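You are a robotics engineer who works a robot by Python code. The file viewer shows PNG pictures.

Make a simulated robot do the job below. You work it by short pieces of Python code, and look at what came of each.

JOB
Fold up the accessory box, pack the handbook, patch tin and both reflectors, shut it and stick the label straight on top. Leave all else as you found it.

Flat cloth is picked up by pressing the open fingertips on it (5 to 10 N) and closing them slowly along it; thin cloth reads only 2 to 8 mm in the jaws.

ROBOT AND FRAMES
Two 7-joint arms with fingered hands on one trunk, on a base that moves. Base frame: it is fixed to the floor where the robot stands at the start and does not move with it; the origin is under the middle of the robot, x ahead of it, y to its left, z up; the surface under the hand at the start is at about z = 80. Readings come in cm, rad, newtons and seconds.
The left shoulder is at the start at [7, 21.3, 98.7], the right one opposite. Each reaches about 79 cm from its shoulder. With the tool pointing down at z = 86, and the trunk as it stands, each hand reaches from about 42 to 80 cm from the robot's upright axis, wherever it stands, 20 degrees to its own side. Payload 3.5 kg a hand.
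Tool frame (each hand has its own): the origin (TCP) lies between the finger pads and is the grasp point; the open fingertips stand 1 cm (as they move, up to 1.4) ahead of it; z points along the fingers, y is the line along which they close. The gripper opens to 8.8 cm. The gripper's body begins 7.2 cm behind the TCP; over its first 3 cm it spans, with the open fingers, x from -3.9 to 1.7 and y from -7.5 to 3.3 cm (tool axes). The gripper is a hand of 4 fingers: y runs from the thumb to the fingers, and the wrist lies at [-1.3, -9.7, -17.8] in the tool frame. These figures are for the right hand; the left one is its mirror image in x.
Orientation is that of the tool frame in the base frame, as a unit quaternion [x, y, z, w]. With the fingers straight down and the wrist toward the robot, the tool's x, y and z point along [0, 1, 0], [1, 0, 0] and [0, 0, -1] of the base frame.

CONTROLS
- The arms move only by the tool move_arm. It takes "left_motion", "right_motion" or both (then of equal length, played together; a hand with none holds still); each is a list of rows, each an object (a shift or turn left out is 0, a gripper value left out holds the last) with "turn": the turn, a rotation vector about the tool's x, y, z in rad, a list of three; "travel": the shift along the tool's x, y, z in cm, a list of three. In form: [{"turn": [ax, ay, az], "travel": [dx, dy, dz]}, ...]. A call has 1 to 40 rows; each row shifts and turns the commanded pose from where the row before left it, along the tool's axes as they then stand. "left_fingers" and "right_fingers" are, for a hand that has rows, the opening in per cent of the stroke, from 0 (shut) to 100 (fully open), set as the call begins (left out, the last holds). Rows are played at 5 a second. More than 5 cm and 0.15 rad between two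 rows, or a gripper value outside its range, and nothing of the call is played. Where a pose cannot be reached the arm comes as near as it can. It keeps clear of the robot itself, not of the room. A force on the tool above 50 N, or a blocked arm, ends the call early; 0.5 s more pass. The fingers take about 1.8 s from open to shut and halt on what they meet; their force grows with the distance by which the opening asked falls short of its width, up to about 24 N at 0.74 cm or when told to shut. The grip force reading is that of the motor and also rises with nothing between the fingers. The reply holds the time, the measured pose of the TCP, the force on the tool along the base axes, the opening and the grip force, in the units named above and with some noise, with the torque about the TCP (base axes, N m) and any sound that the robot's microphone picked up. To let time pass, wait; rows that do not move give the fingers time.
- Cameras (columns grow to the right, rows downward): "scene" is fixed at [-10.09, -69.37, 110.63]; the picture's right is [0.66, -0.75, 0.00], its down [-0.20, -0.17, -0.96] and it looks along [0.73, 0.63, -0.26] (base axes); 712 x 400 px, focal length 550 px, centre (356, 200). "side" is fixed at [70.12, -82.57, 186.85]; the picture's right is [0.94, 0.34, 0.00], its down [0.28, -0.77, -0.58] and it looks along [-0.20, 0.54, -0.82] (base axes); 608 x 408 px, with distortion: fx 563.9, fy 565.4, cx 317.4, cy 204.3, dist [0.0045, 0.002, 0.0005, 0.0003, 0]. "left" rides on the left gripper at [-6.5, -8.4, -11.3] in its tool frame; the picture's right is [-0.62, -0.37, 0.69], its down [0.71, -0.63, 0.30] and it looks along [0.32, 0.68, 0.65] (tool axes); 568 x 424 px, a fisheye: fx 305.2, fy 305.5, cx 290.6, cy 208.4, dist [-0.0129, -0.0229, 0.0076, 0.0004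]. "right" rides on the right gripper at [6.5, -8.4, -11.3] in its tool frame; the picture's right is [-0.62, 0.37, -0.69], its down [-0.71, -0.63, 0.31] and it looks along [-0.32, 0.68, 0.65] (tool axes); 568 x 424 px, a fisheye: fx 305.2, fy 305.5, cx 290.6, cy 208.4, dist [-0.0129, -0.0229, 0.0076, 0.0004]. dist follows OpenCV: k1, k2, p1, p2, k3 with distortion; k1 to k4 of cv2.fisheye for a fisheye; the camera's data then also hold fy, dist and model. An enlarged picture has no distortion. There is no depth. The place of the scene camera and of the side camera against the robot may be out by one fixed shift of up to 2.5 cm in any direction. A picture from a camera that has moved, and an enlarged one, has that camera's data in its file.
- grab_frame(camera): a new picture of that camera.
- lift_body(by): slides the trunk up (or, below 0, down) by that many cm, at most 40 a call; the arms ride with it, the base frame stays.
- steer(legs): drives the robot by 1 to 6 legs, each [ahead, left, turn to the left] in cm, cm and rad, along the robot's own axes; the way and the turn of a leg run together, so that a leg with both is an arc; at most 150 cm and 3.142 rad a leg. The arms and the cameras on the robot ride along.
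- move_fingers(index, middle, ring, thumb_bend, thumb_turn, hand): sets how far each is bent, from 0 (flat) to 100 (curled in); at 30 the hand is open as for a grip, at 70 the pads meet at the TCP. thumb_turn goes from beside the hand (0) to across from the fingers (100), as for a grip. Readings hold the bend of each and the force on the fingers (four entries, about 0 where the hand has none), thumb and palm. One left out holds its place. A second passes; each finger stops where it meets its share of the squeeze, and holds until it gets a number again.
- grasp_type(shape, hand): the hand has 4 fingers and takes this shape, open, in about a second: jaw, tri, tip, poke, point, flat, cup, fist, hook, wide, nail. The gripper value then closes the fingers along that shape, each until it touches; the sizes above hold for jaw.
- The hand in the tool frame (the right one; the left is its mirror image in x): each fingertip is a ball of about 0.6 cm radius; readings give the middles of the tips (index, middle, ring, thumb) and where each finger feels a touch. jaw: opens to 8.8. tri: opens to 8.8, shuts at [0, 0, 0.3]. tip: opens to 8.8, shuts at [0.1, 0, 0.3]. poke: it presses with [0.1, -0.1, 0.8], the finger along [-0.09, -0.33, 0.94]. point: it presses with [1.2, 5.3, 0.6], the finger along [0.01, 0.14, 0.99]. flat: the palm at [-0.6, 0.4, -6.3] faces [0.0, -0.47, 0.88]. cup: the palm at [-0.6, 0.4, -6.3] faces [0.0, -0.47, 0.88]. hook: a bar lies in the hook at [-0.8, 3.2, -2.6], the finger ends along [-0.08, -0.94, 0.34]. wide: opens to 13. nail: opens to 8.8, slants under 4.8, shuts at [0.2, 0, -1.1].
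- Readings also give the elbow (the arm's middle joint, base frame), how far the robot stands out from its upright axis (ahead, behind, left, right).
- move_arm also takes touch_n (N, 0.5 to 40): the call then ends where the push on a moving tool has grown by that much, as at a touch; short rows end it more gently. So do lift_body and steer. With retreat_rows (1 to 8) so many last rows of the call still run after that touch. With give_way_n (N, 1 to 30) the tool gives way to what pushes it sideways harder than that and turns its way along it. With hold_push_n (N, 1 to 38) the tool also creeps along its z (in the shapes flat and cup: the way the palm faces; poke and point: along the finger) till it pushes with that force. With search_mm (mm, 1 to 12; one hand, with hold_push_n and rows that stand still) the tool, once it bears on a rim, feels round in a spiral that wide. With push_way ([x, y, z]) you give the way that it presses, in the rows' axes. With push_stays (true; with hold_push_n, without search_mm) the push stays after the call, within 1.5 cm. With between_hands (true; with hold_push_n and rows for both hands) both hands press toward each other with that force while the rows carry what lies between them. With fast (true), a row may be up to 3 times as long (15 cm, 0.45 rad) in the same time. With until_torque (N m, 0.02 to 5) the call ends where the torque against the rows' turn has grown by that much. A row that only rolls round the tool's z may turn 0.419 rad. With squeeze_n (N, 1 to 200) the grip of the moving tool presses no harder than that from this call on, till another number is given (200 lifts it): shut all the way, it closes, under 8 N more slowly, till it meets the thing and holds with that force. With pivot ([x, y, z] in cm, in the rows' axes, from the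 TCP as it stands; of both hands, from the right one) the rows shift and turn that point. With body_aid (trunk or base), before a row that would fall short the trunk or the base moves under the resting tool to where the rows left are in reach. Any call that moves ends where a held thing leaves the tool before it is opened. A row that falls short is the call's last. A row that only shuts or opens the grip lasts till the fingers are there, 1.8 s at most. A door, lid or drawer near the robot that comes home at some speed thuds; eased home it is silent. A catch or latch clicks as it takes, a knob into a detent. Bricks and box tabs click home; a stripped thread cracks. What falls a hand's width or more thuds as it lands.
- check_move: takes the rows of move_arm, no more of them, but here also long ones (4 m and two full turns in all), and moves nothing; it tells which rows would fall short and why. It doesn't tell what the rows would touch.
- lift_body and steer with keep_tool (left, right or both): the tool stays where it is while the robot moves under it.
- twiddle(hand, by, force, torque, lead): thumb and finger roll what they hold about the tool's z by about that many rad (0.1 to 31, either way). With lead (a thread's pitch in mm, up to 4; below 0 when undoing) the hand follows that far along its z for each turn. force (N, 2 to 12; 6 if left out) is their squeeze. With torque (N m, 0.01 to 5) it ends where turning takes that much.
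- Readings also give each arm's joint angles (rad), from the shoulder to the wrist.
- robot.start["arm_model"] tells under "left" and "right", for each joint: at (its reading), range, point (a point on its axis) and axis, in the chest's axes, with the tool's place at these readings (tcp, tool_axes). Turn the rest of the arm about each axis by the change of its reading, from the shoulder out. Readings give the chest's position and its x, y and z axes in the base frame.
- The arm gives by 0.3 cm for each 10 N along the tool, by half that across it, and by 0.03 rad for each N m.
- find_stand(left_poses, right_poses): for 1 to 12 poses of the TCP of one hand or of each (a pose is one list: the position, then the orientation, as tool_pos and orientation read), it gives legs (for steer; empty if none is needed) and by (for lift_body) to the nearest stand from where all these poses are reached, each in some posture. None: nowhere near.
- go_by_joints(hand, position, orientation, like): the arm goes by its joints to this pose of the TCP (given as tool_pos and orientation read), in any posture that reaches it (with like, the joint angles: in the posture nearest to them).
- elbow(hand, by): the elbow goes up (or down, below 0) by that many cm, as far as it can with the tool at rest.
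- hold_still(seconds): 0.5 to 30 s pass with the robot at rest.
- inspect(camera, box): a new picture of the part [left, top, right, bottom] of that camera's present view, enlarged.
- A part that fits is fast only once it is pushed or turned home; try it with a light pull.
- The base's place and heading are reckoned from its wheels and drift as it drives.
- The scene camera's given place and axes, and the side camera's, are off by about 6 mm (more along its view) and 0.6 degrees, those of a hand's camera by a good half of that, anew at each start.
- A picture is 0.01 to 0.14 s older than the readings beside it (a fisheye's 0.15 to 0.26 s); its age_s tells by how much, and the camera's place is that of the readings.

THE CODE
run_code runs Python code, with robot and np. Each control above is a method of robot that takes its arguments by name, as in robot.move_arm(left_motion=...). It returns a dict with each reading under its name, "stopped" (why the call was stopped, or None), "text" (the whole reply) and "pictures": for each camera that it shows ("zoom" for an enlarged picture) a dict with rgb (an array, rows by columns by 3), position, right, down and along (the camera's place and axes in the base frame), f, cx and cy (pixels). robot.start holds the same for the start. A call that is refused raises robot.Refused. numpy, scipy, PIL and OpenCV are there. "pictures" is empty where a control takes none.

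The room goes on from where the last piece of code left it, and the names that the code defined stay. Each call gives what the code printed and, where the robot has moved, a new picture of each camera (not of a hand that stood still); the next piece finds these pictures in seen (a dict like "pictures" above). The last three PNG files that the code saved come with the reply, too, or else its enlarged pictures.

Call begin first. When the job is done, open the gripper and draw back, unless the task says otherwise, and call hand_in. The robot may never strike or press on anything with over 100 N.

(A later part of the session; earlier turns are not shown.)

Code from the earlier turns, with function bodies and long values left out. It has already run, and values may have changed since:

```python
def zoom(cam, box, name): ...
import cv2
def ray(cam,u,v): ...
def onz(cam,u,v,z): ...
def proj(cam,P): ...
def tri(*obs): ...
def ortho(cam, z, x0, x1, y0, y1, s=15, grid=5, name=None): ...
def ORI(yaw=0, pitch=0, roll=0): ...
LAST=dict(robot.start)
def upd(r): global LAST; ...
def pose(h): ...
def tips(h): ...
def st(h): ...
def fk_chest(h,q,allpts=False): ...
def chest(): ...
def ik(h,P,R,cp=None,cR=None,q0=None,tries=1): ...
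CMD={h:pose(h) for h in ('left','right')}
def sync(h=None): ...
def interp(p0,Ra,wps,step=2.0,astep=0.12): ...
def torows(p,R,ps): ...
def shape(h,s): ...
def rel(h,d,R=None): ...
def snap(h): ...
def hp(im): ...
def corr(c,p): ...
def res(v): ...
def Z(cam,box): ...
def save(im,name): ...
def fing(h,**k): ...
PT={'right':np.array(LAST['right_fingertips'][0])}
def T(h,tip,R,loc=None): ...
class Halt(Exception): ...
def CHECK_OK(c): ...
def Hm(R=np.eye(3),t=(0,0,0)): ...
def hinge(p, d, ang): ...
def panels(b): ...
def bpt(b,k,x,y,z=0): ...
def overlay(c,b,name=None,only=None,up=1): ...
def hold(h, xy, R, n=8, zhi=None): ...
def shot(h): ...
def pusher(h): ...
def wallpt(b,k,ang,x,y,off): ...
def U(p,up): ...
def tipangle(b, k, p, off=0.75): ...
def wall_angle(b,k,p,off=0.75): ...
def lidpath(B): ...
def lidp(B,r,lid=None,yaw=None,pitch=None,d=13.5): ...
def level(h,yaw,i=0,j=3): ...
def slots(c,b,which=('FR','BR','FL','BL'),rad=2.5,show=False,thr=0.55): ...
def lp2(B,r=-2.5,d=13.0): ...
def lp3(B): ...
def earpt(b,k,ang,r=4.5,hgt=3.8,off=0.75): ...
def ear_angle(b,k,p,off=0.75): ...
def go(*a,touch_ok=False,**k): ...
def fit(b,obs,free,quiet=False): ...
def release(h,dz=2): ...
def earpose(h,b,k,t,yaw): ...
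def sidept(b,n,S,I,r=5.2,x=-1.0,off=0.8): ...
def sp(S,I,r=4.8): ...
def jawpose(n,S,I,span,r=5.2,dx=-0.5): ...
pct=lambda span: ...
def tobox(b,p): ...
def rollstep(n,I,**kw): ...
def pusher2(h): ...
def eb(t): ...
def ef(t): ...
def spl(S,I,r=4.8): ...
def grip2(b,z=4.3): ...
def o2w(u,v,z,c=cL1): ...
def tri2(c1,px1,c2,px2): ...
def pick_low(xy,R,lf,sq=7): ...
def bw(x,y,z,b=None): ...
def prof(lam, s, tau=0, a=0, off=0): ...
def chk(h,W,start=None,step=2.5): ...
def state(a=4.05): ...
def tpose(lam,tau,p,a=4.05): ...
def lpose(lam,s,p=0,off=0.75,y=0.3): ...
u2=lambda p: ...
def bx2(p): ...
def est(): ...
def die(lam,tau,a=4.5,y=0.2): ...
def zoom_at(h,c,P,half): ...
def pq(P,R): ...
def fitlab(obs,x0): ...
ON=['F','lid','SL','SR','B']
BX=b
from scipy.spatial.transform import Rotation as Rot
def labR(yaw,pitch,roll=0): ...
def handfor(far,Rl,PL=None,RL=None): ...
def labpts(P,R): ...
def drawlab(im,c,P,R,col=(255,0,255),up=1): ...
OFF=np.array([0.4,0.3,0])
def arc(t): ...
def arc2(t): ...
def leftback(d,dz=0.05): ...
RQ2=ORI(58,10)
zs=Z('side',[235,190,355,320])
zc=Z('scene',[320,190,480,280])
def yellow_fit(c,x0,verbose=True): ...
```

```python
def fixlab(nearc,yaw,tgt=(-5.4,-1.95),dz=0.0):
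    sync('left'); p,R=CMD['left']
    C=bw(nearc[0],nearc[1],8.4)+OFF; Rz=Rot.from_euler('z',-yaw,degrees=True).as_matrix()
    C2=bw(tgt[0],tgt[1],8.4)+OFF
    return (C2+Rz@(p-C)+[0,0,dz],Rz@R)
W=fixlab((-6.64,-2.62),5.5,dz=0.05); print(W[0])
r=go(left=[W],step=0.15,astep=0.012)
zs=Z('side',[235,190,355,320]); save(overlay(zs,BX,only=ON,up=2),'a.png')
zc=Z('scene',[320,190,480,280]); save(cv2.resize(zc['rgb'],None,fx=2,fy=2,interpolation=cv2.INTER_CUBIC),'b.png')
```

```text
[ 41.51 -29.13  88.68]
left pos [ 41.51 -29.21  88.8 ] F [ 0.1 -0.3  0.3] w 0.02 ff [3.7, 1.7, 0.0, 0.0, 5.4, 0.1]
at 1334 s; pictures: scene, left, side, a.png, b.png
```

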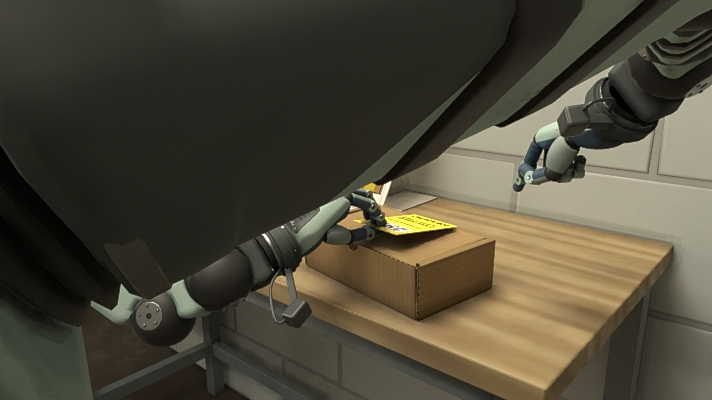

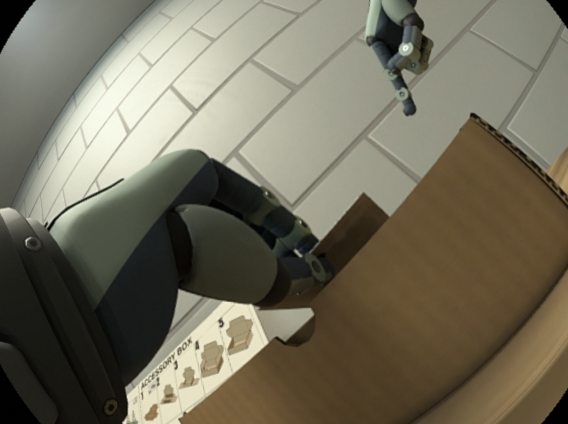

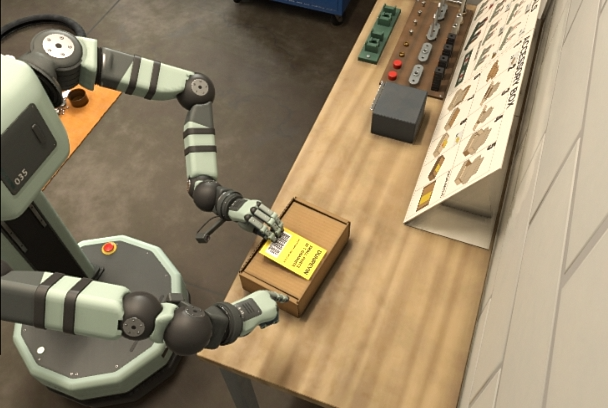

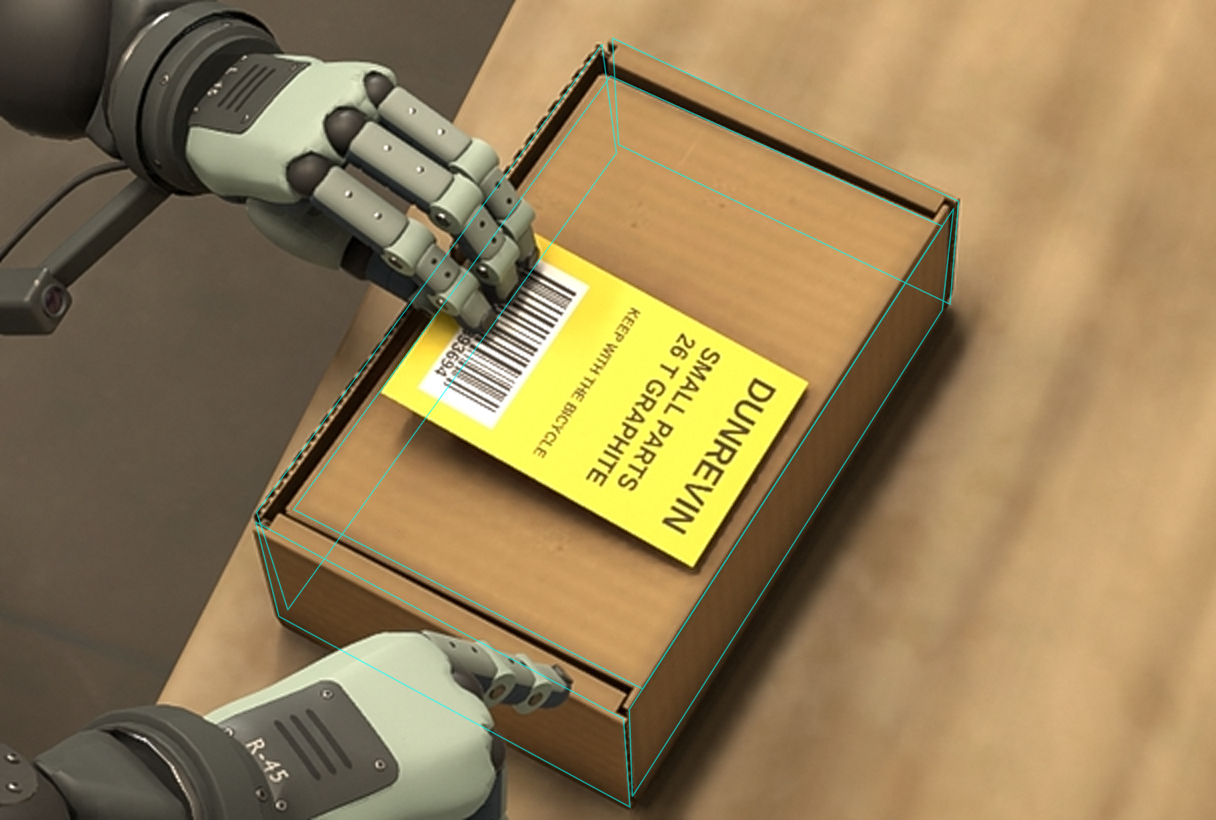

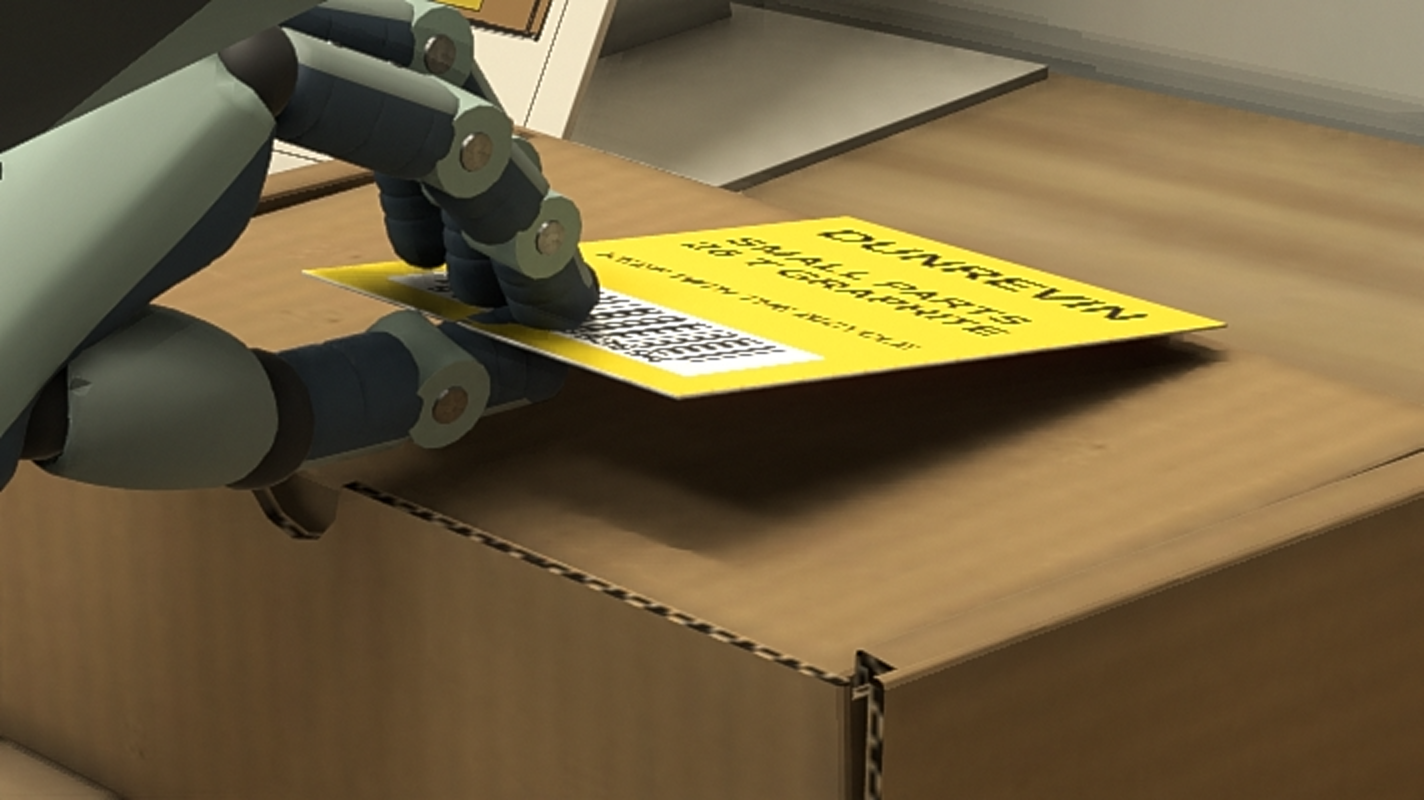

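```python
def lab_in_box(v):
    c=tobox(BX,v[:3]); print('centre in box',np.round(c,2),'yaw rel',round(v[3]-BX['yaw'],2),'pitch',round(v[4],1),'roll',round(v[5],1))
    R=labR(*v[3:]); print({k:np.round(tobox(BX,P),2).tolist() for k,P in labpts(v[:3],R).items()})
obs=[(zs,'fl',u2((808,383))),(zs,'fr',u2((693,567))),(zs,'nr',u2((382,392))),(zc,'nl',u2((302,271))),(zc,'nr',u2((678,398))),(zc,'fr',u2((1227,324))),(zc,'fl',u2((848,216)))]
v=fitlab(obs,[45.5,-30.5,88,-9.5,7,0]); lab_in_box(v)
```

```text
label [ 45.81 -30.58  87.96  -8.22   7.27  -0.61] res [0.3 0.4 0.4 0.4 0.2 0.1 0.1]
centre in box [ 0.43 -1.93  7.81] yaw rel 1.28 pitch 7.3 roll -0.6
{'nr': [-5.2, -5.88, 8.58], 'nl': [-5.38, 1.77, 8.5], 'fr': [6.25, -5.63, 7.12], 'fl': [6.07, 2.02, 7.03]}
at 1334 s; pictures: none, as the robot has not moved
```

```python
W=fixlab((-5.29,-2.05),1.28,tgt=(-5.5,-1.95),dz=-0.2)
r=go(left=[W],step=0.1,astep=0.008)
shape('right','poke'); upd(robot.hold_still(seconds=0.8)); sync('right')
print(LAST['right_fingertips'],LAST['right_bend'])
PT['right']=np.array(LAST['right_fingertips'][0])
RQ=ORI(60,19); PP=bw(4.0,-1.95,7.1)+OFF
Wr=[T('right',PP+[0,-6,7],RQ),T('right',PP+[0,0,4],RQ),T('right',PP+[0,0,1.8],RQ)]
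print(chk('right',Wr+[T('right',PP,RQ)]))
zs=Z('side',[235,190,355,320]); save(overlay(zs,BX,only=ON,up=2),'a.png')
zc=Z('scene',[320,190,480,280]); save(cv2.resize(zc['rgb'],None,fx=2,fy=2,interpolation=cv2.INTER_CUBIC),'b.png')
```

```text
left pos [ 41.42 -29.08  88.56] F [ 0.  -0.3 -0.3] w 0.02 ff [3.8, 1.7, 0.0, 0.0, 5.6, 0.1]
[[0.26, 0.06, 0.24], [-0.77, -0.3, -3.96], [-2.06, -0.68, -4.58], [0.57, -0.33, -3.4]] [71.0, 93.0, 95.0, 100.0, 100.0]
('every row is in reach\nright fingertips at the last pose, as now bent (base frame): [[49.6, -31.0, 87.1], [49.6, -32.9, 91.0], [50.5, -34.0, 91.4], [48.6, -32.1, 90.4]]', 10)
at 1337 s; pictures: scene, right, side, a.png, b.png
```

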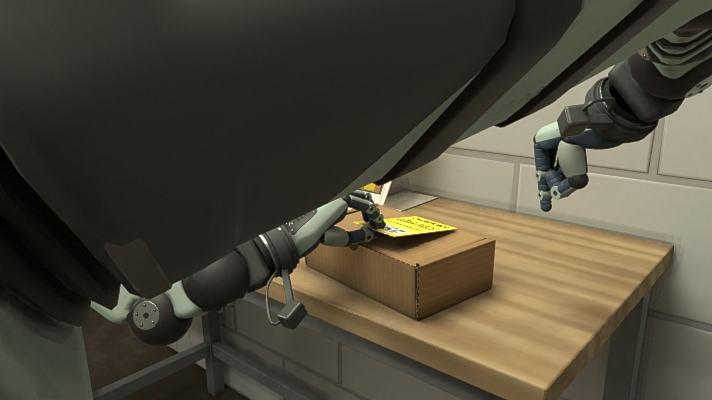

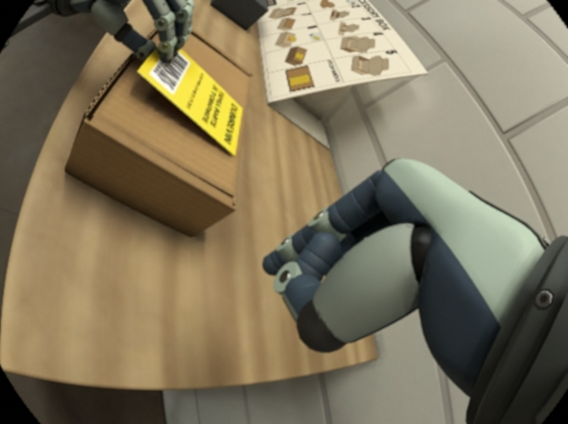

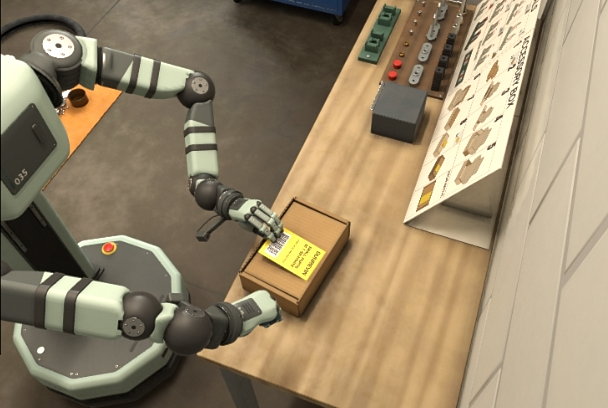

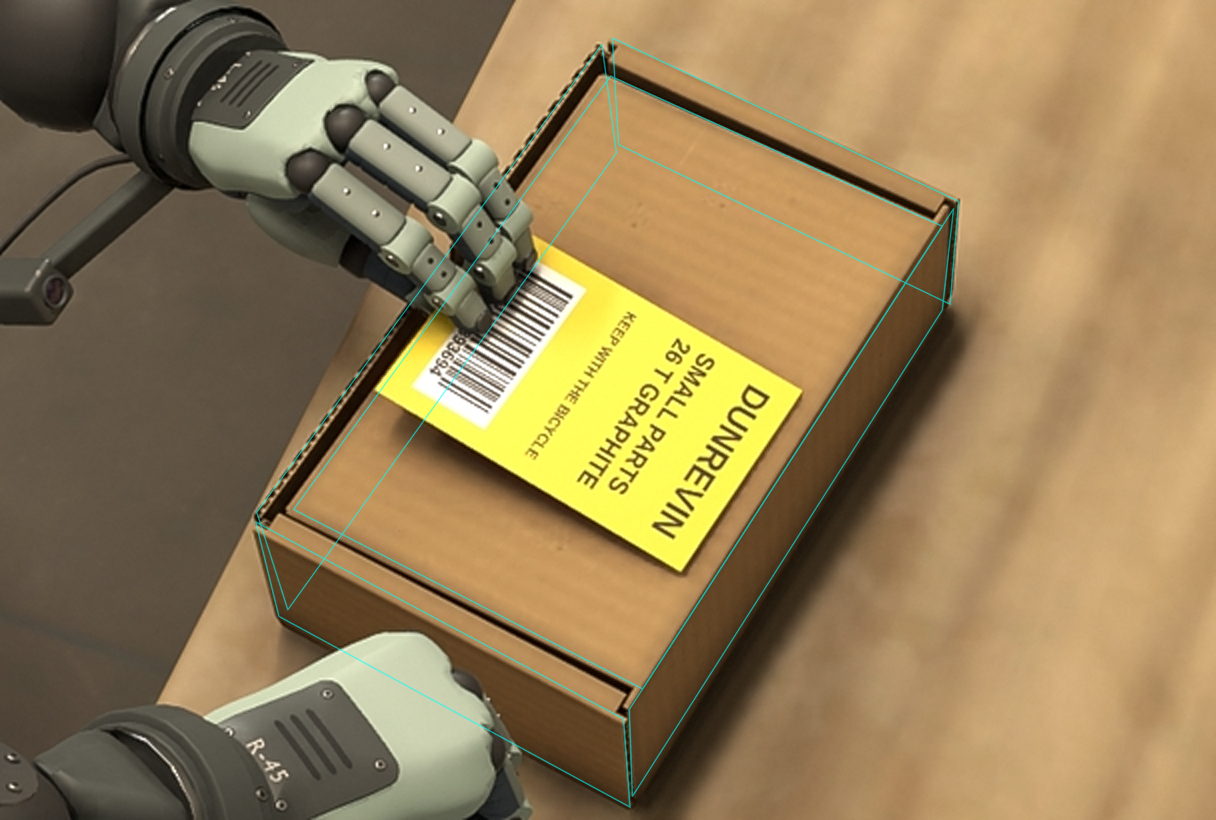

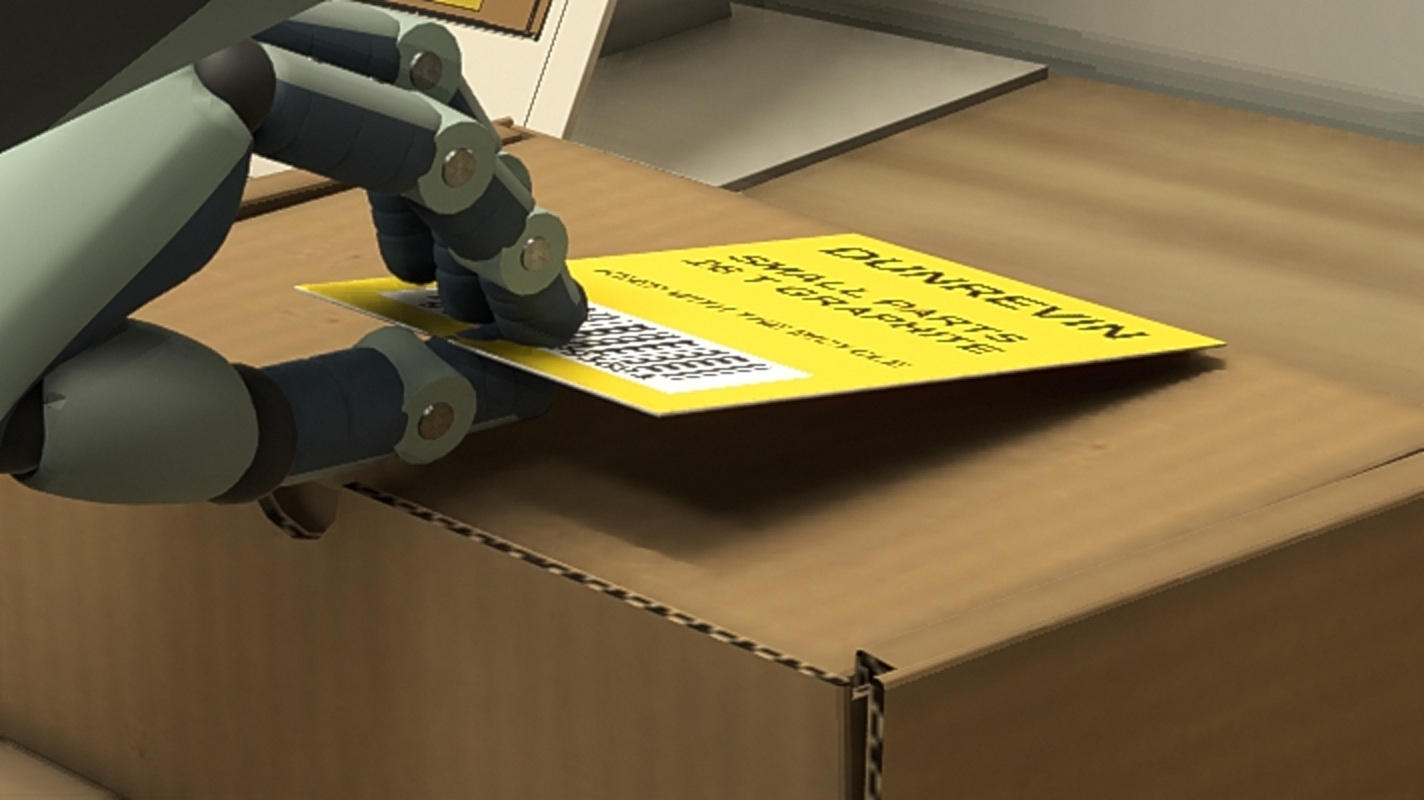

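```python
obs=[(zs,'fl',u2((803,390))),(zs,'fr',u2((681,572))),(zs,'nr',u2((376,389))),(zc,'nl',u2((293,287))),(zc,'nr',u2((659,415))),(zc,'fr',u2((1226,343))),(zc,'fl',u2((856,234)))]
v=fitlab(obs,[45.5,-30.5,88,-9.5,7,0]); lab_in_box(v)
PP=bw(4.3,-1.95,7.1)+OFF
r=go(right=[T('right',PP+[0,-6,7],RQ),T('right',PP+[0,0,4],RQ),T('right',PP+[0,0,1.6],RQ)],step=1.2)
r=go(right=[T('right',PP+[0,0,0.1],RQ)],step=0.1,touch_n=2.5,touch_ok=True)
print(r['stopped'],tips('right')[0]); sync('right')
r=upd(robot.hold_still(seconds=0.8))
for h in ('left','right'): print(h,LAST[h+'_mean force'],LAST[h+'_touch'],LAST[h+'_finger forces'],LAST[h+'_bend'],[np.round(tobox(BX,t-OFF),2) for t in tips(h)])
zs=Z('side',[235,190,355,320]); save(overlay(zs,BX,only=ON,up=2),'a.png')
```

```text
label [ 45.62 -30.62  87.75  -9.83   7.16  -0.93] res [0.3 0.4 0.4 0.3 0.3 0.2 0.2]
centre in box [ 0.25 -2.01  7.6 ] yaw rel -0.33 pitch 7.2 roll -0.9
{'nr': [-5.49, -5.8, 8.38], 'nl': [-5.46, 1.85, 8.26], 'fr': [5.97, -5.87, 6.94], 'fl': [6.0, 1.78, 6.82]}
right pos [ 50.03 -31.08  88.94] F [-0.2  0.2  0.1] w 0.0 ff [0.0, 0.0, 0.0, 0.0, 0.0, 0.0]
right pos [ 50.07 -31.3   87.76] F [-0.1  0.3  1.4] w 0.0 ff [0.7, 0.0, 0.1, 0.0, 0.0, 0.0]
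  TXT ['stopped in row 15 (right hand): TOUCH']
stopped in row 15 (right hand): the force on the tool changed by as much as was asked; the commanded pose now lies on the row's line, as far along as the tool got [ 49.88 -31.22  87.58]
left [-0.34, -0.07, 0.37] [[-0.37, -0.18, 0.04], [0.86, -0.36, 0.12], None, [0.09, -0.29, 0.17]] [3.6, 1.9, 0.0, 0.1, 5.7, 0.0] [72.0, 72.0, 72.0, 70.0, 100.0] [array([-4.29, -2.09,  8.52]), array([-4.33, -0.6 ,  8.51]), array([-4.31,  0.57,  8.84]), array([-4.39, -1.59,  7.61])]
right [0.37, 0.01, 0.79] [[0.35, -0.34, 0.7], None, None, None] [0.7, 0.0, 0.0, 0.1, 0.0, 0.0] [71.0, 93.0, 95.0, 100.0, 100.0] [array([ 4.27, -2.28,  7.43]), array([ 4.7 , -3.94, 11.29]), array([ 5.71, -4.92, 11.75]), array([ 3.49, -3.33, 10.75])]
at 1346 s; pictures: scene, right, side, a.png
```

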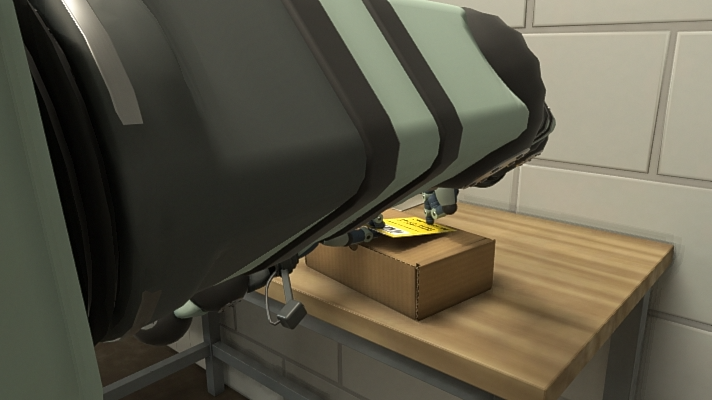

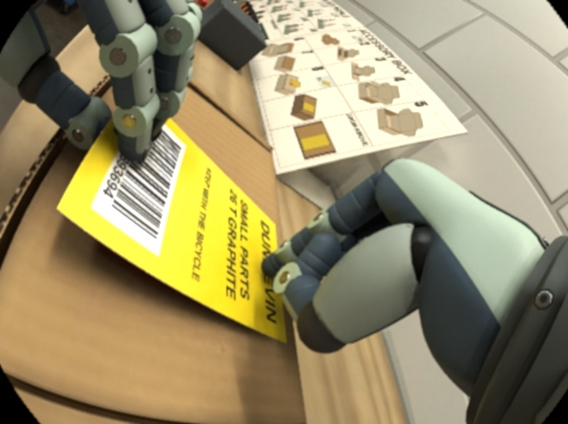

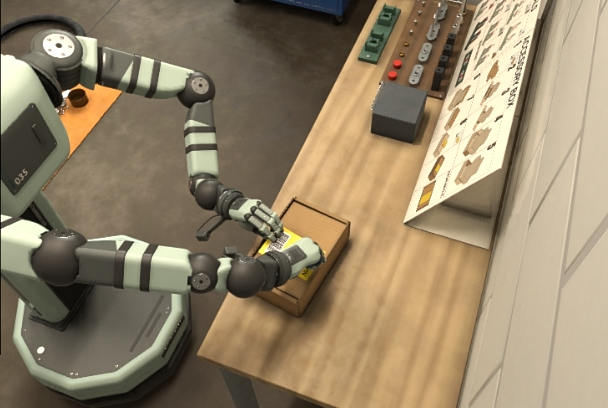

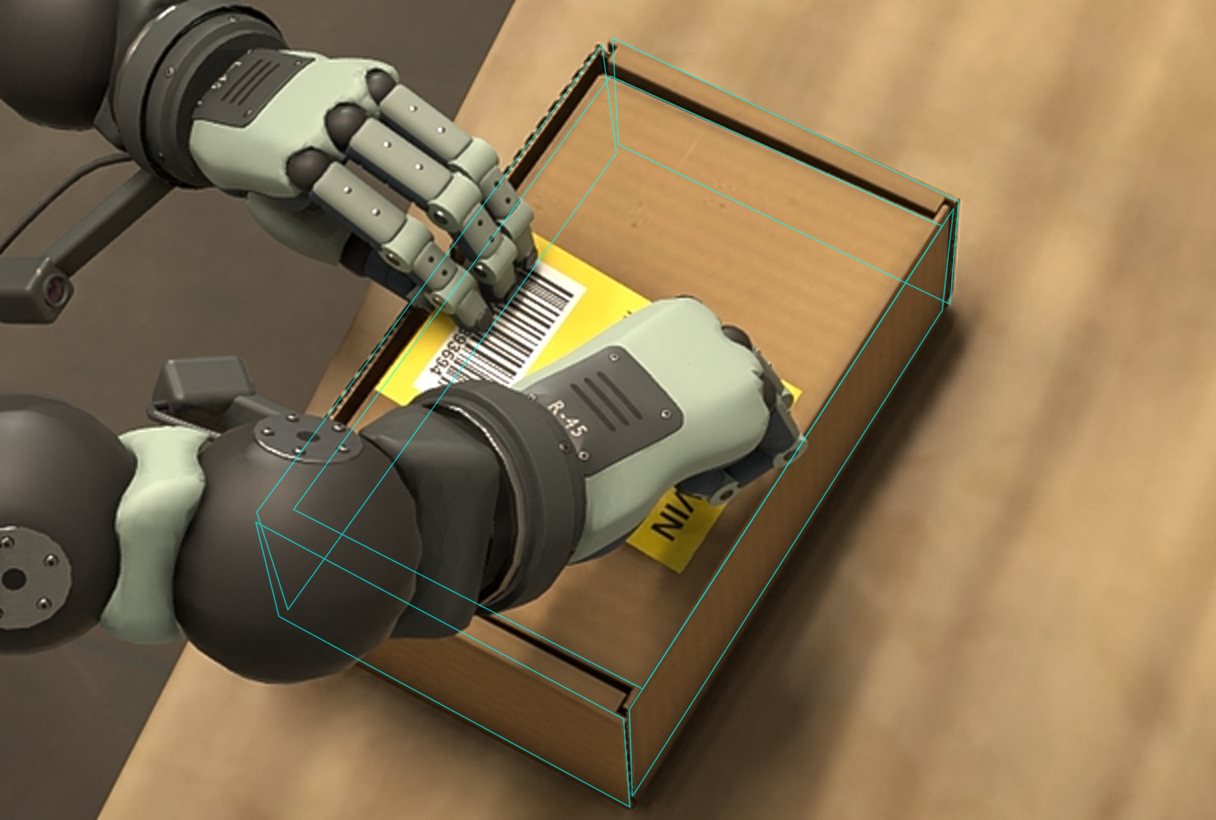

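```python
r=upd(robot.move_arm(right_motion=[{}]*8,hold_push_n=5,push_way=list(RQ.T@[0,0,-1]),push_stays=True)); sync('right')
def rep():
    for h in ('left','right'): print(h,LAST[h+'_contact_force'],LAST[h+'_finger forces'],LAST[h+'_bend'],[np.round(tobox(BX,t-OFF),2).tolist() for t in tips(h)[[0,3]]] if isinstance(tips(h),np.ndarray) else '')
rep()
r=upd(robot.move_fingers(index=60,middle=60,ring=60,thumb_bend=68,hand='left')); rep()
zs=Z('side',[235,190,355,320]); save(overlay(zs,BX,only=ON,up=2),'a.png')
cr=shot('right'); save(cv2.resize(cr['rgb'],None,fx=2,fy=2,interpolation=cv2.INTER_CUBIC),'b.png')
```

```text
left [0.7, 0.0, 0.5] [3.5, 1.7, 0.0, 0.0, 5.8, 0.1] [72.0, 72.0, 72.0, 70.0, 100.0] [[-4.3, -2.12, 8.53], [-4.39, -1.61, 7.62]]
right [-0.7, -1.8, 4.1] [4.2, 0.0, 0.1, 0.0, 0.1, 0.1] [70.0, 93.0, 95.0, 100.0, 100.0] [[4.32, -1.94, 7.21], [3.43, -3.37, 10.59]]
left [-0.6, -0.3, -0.4] [0.0, 0.1, 0.0, 0.0, 1.5, 0.0] [61.0, 61.0, 60.0, 68.0, 100.0] [[-3.66, -2.2, 9.84], [-4.59, -1.65, 7.22]]
right [0.4, -1.3, 3.8] [3.8, 0.0, 0.1, 0.1, 0.1, 0.0] [68.0, 93.0, 95.0, 100.0, 100.0] [[4.52, -1.78, 7.28], [3.46, -3.32, 10.53]]
at 1350 s; pictures: scene, left, side, a.png, b.png
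```

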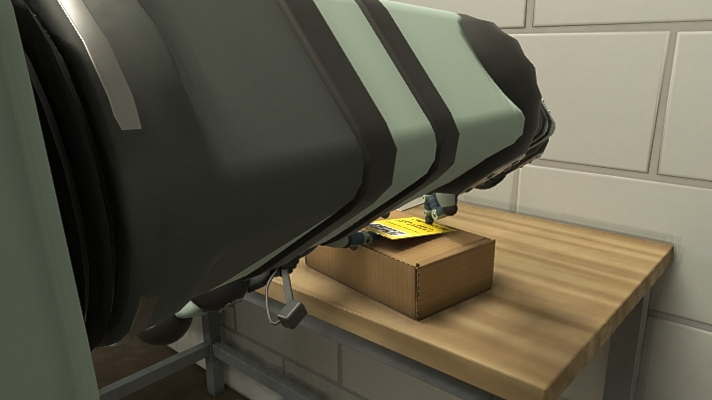

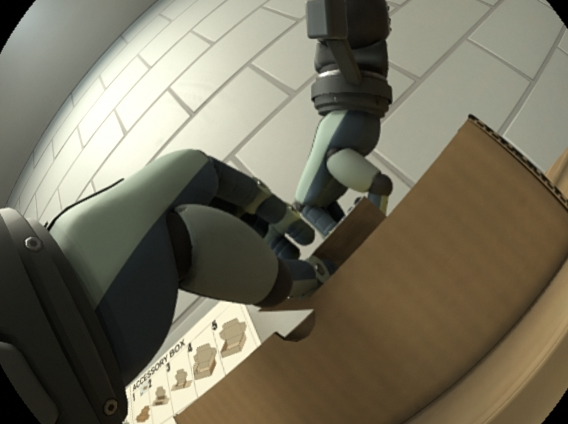

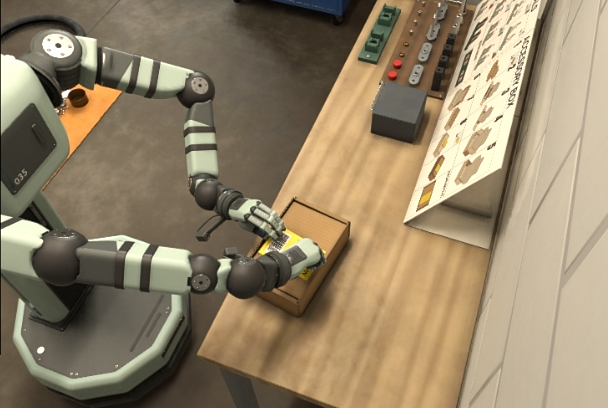

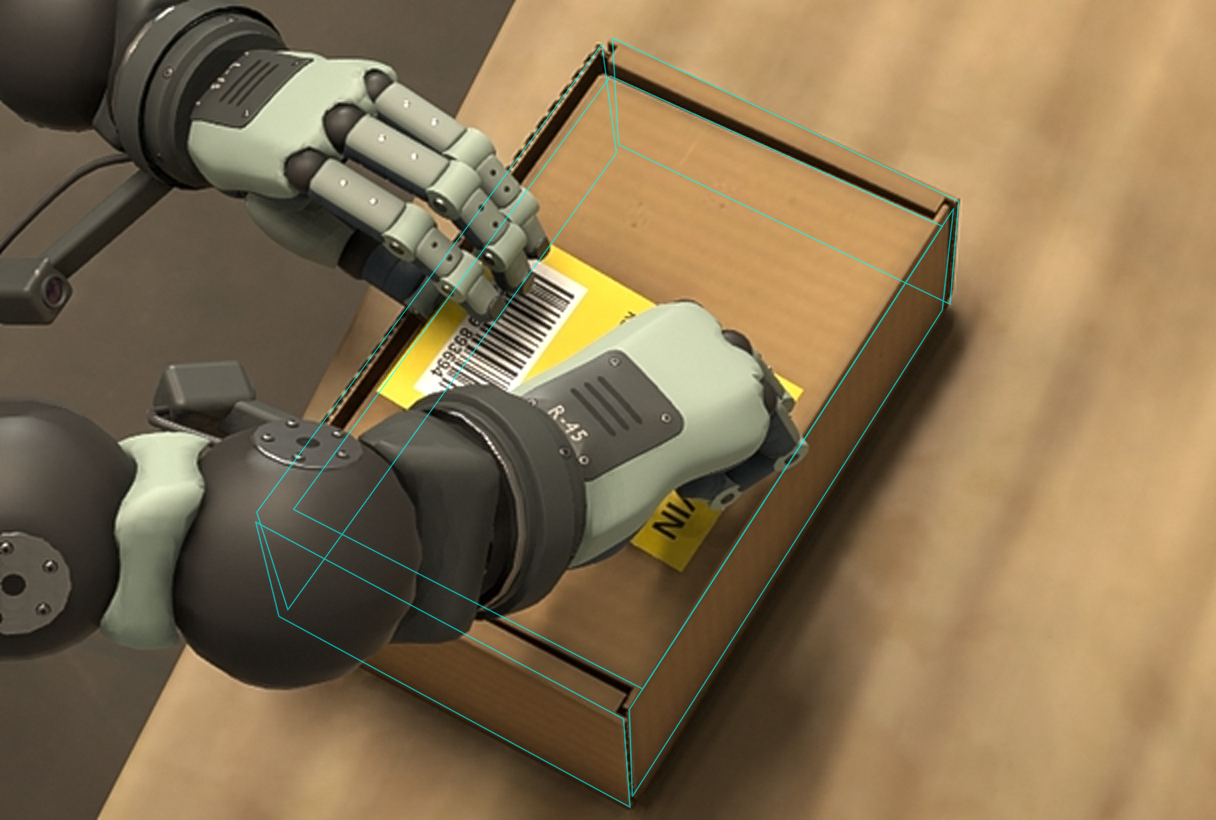

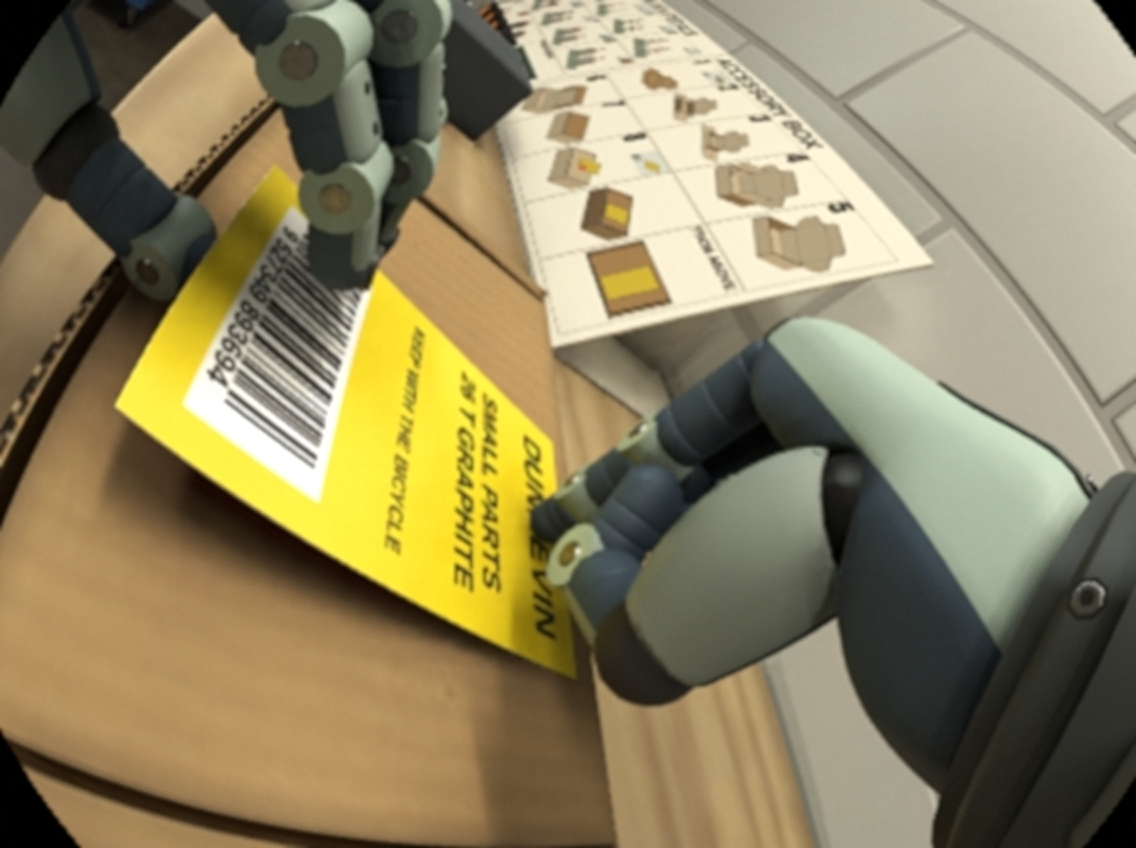

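```python
sync('left'); L0=CMD['left']
leftback(0.0,0.25); rep()
leftback(0.8,0.3); rep()
zs=Z('side',[235,190,355,320]); save(overlay(zs,BX,only=ON,up=2),'a.png')
zc=Z('scene',[320,190,480,280]); save(cv2.resize(zc['rgb'],None,fx=2,fy=2,interpolation=cv2.INTER_CUBIC),'b.png')
```

```text
left pos [ 41.48 -29.01  88.74] F [-0.4  0.7 -0.5] w 0.79 ff [0.0, 0.1, 0.0, 0.1, 0.8, 0.1]
left [-0.4, 0.7, -0.5] [0.0, 0.1, 0.0, 0.1, 0.8, 0.1] [61.0, 61.0, 60.0, 70.0, 100.0] [[-3.59, -1.92, 10.06], [-4.42, -1.43, 7.99]]
right [0.4, 0.1, 6.3] [5.8, 0.0, 0.0, 0.1, 0.0, 0.0] [69.0, 93.0, 95.0, 100.0, 100.0] [[4.45, -1.83, 7.31], [3.39, -3.38, 10.56]]
left pos [ 40.52 -29.25  88.81] F [ 0.1  0.  -0.2] w 1.12 ff [0.1, 0.0, 0.1, 0.0, 0.6, 0.0]
left [0.1, 0.0, -0.2] [0.1, 0.0, 0.1, 0.0, 0.6, 0.0] [61.0, 61.0, 60.0, 68.0, 100.0] [[-4.5, -2.32, 10.13], [-5.5, -1.72, 7.65]]
right [0.7, -0.5, 4.3] [5.4, 0.0, 0.1, 0.0, 0.1, 0.0] [69.0, 93.0, 95.0, 100.0, 100.0] [[4.44, -1.86, 7.26], [3.38, -3.4, 10.51]]
at 1354 s; pictures: scene, left, side, a.png, b.png
```

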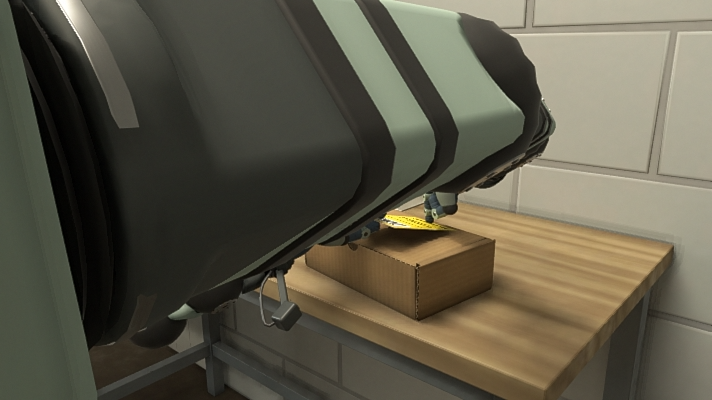

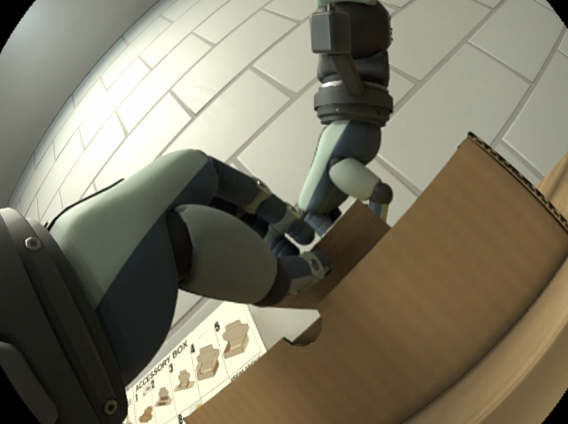

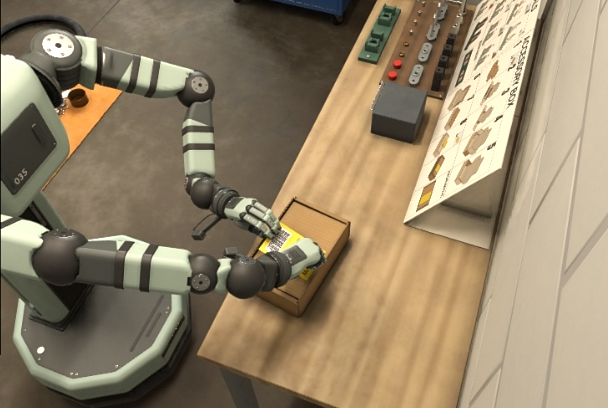

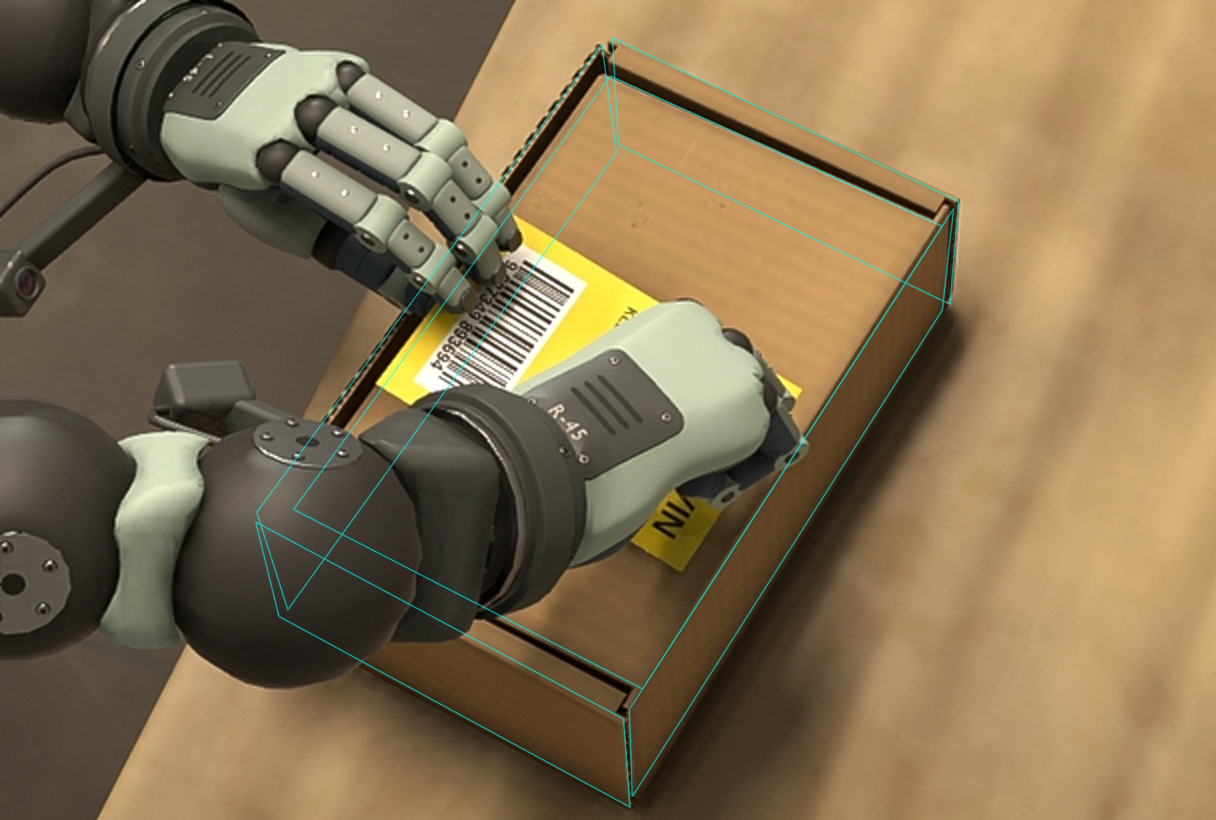

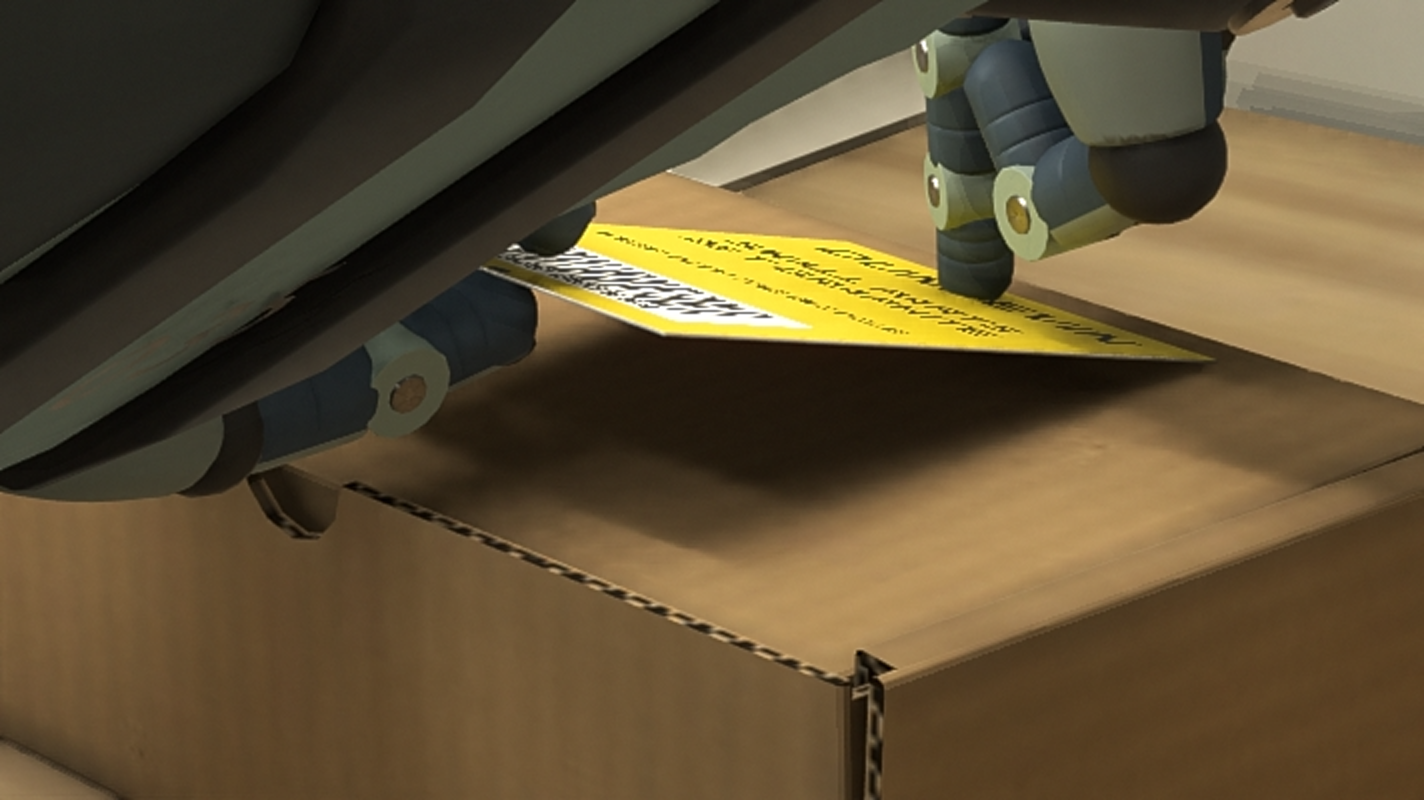

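```python
leftback(1.2,0.1); rep()
leftback(2.2,0.0); rep()
r=upd(robot.hold_still(seconds=1.0)); rep(); print(r.get('heard'))
zs=Z('side',[235,190,355,320]); save(overlay(zs,BX,only=ON,up=2),'a.png')
zc=Z('scene',[320,190,480,280]); save(cv2.resize(zc['rgb'],None,fx=2,fy=2,interpolation=cv2.INTER_CUBIC),'b.png')
```

```text
left pos [ 40.28 -29.02  88.65] F [ 0.5  1.  -0.3] w 0.44 ff [0.1, 0.0, 0.0, 0.0, 0.6, 0.1]
left [0.5, 1.0, -0.3] [0.1, 0.0, 0.0, 0.0, 0.6, 0.1] [61.0, 61.0, 60.0, 74.0, 100.0] [[-4.77, -2.13, 9.97], [-5.64, -1.69, 8.1]]
right [0.0, -0.2, 5.0] [5.5, 0.0, 0.1, 0.0, 0.1, 0.0] [69.0, 93.0, 95.0, 100.0, 100.0] [[4.46, -1.85, 7.31], [3.39, -3.4, 10.55]]
left pos [ 38.98 -29.06  88.42] F [-0.5 -0.3  0. ] w 1.06 ff [0.0, 0.1, 0.0, 0.1, 0.0, 0.0]
left [-0.5, -0.3, 0.0] [0.0, 0.1, 0.0, 0.1, 0.0, 0.0] [60.0, 60.0, 60.0, 69.0, 100.0] [[-6.0, -2.67, 9.69], [-6.89, -1.8, 7.41]]
right [0.2, 0.3, 4.6] [4.7, 0.1, 0.0, 0.0, 0.1, 0.1] [68.0, 93.0, 95.0, 100.0, 100.0] [[4.46, -1.74, 7.28], [3.4, -3.28, 10.53]]
left [0.8, 0.0, 0.8] [0.1, 0.1, 0.1, 0.1, 0.0, 0.1] [60.0, 60.0, 60.0, 68.0, 100.0] [[-5.99, -2.69, 9.74], [-6.91, -1.87, 7.42]]
right [0.1, 0.2, 4.8] [4.6, 0.0, 0.1, 0.1, 0.0, 0.1] [68.0, 93.0, 95.0, 100.0, 100.0] [[4.47, -1.73, 7.28], [3.41, -3.27, 10.53]]
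None
at 1359 s; pictures: scene, left, side, a.png, b.png
```

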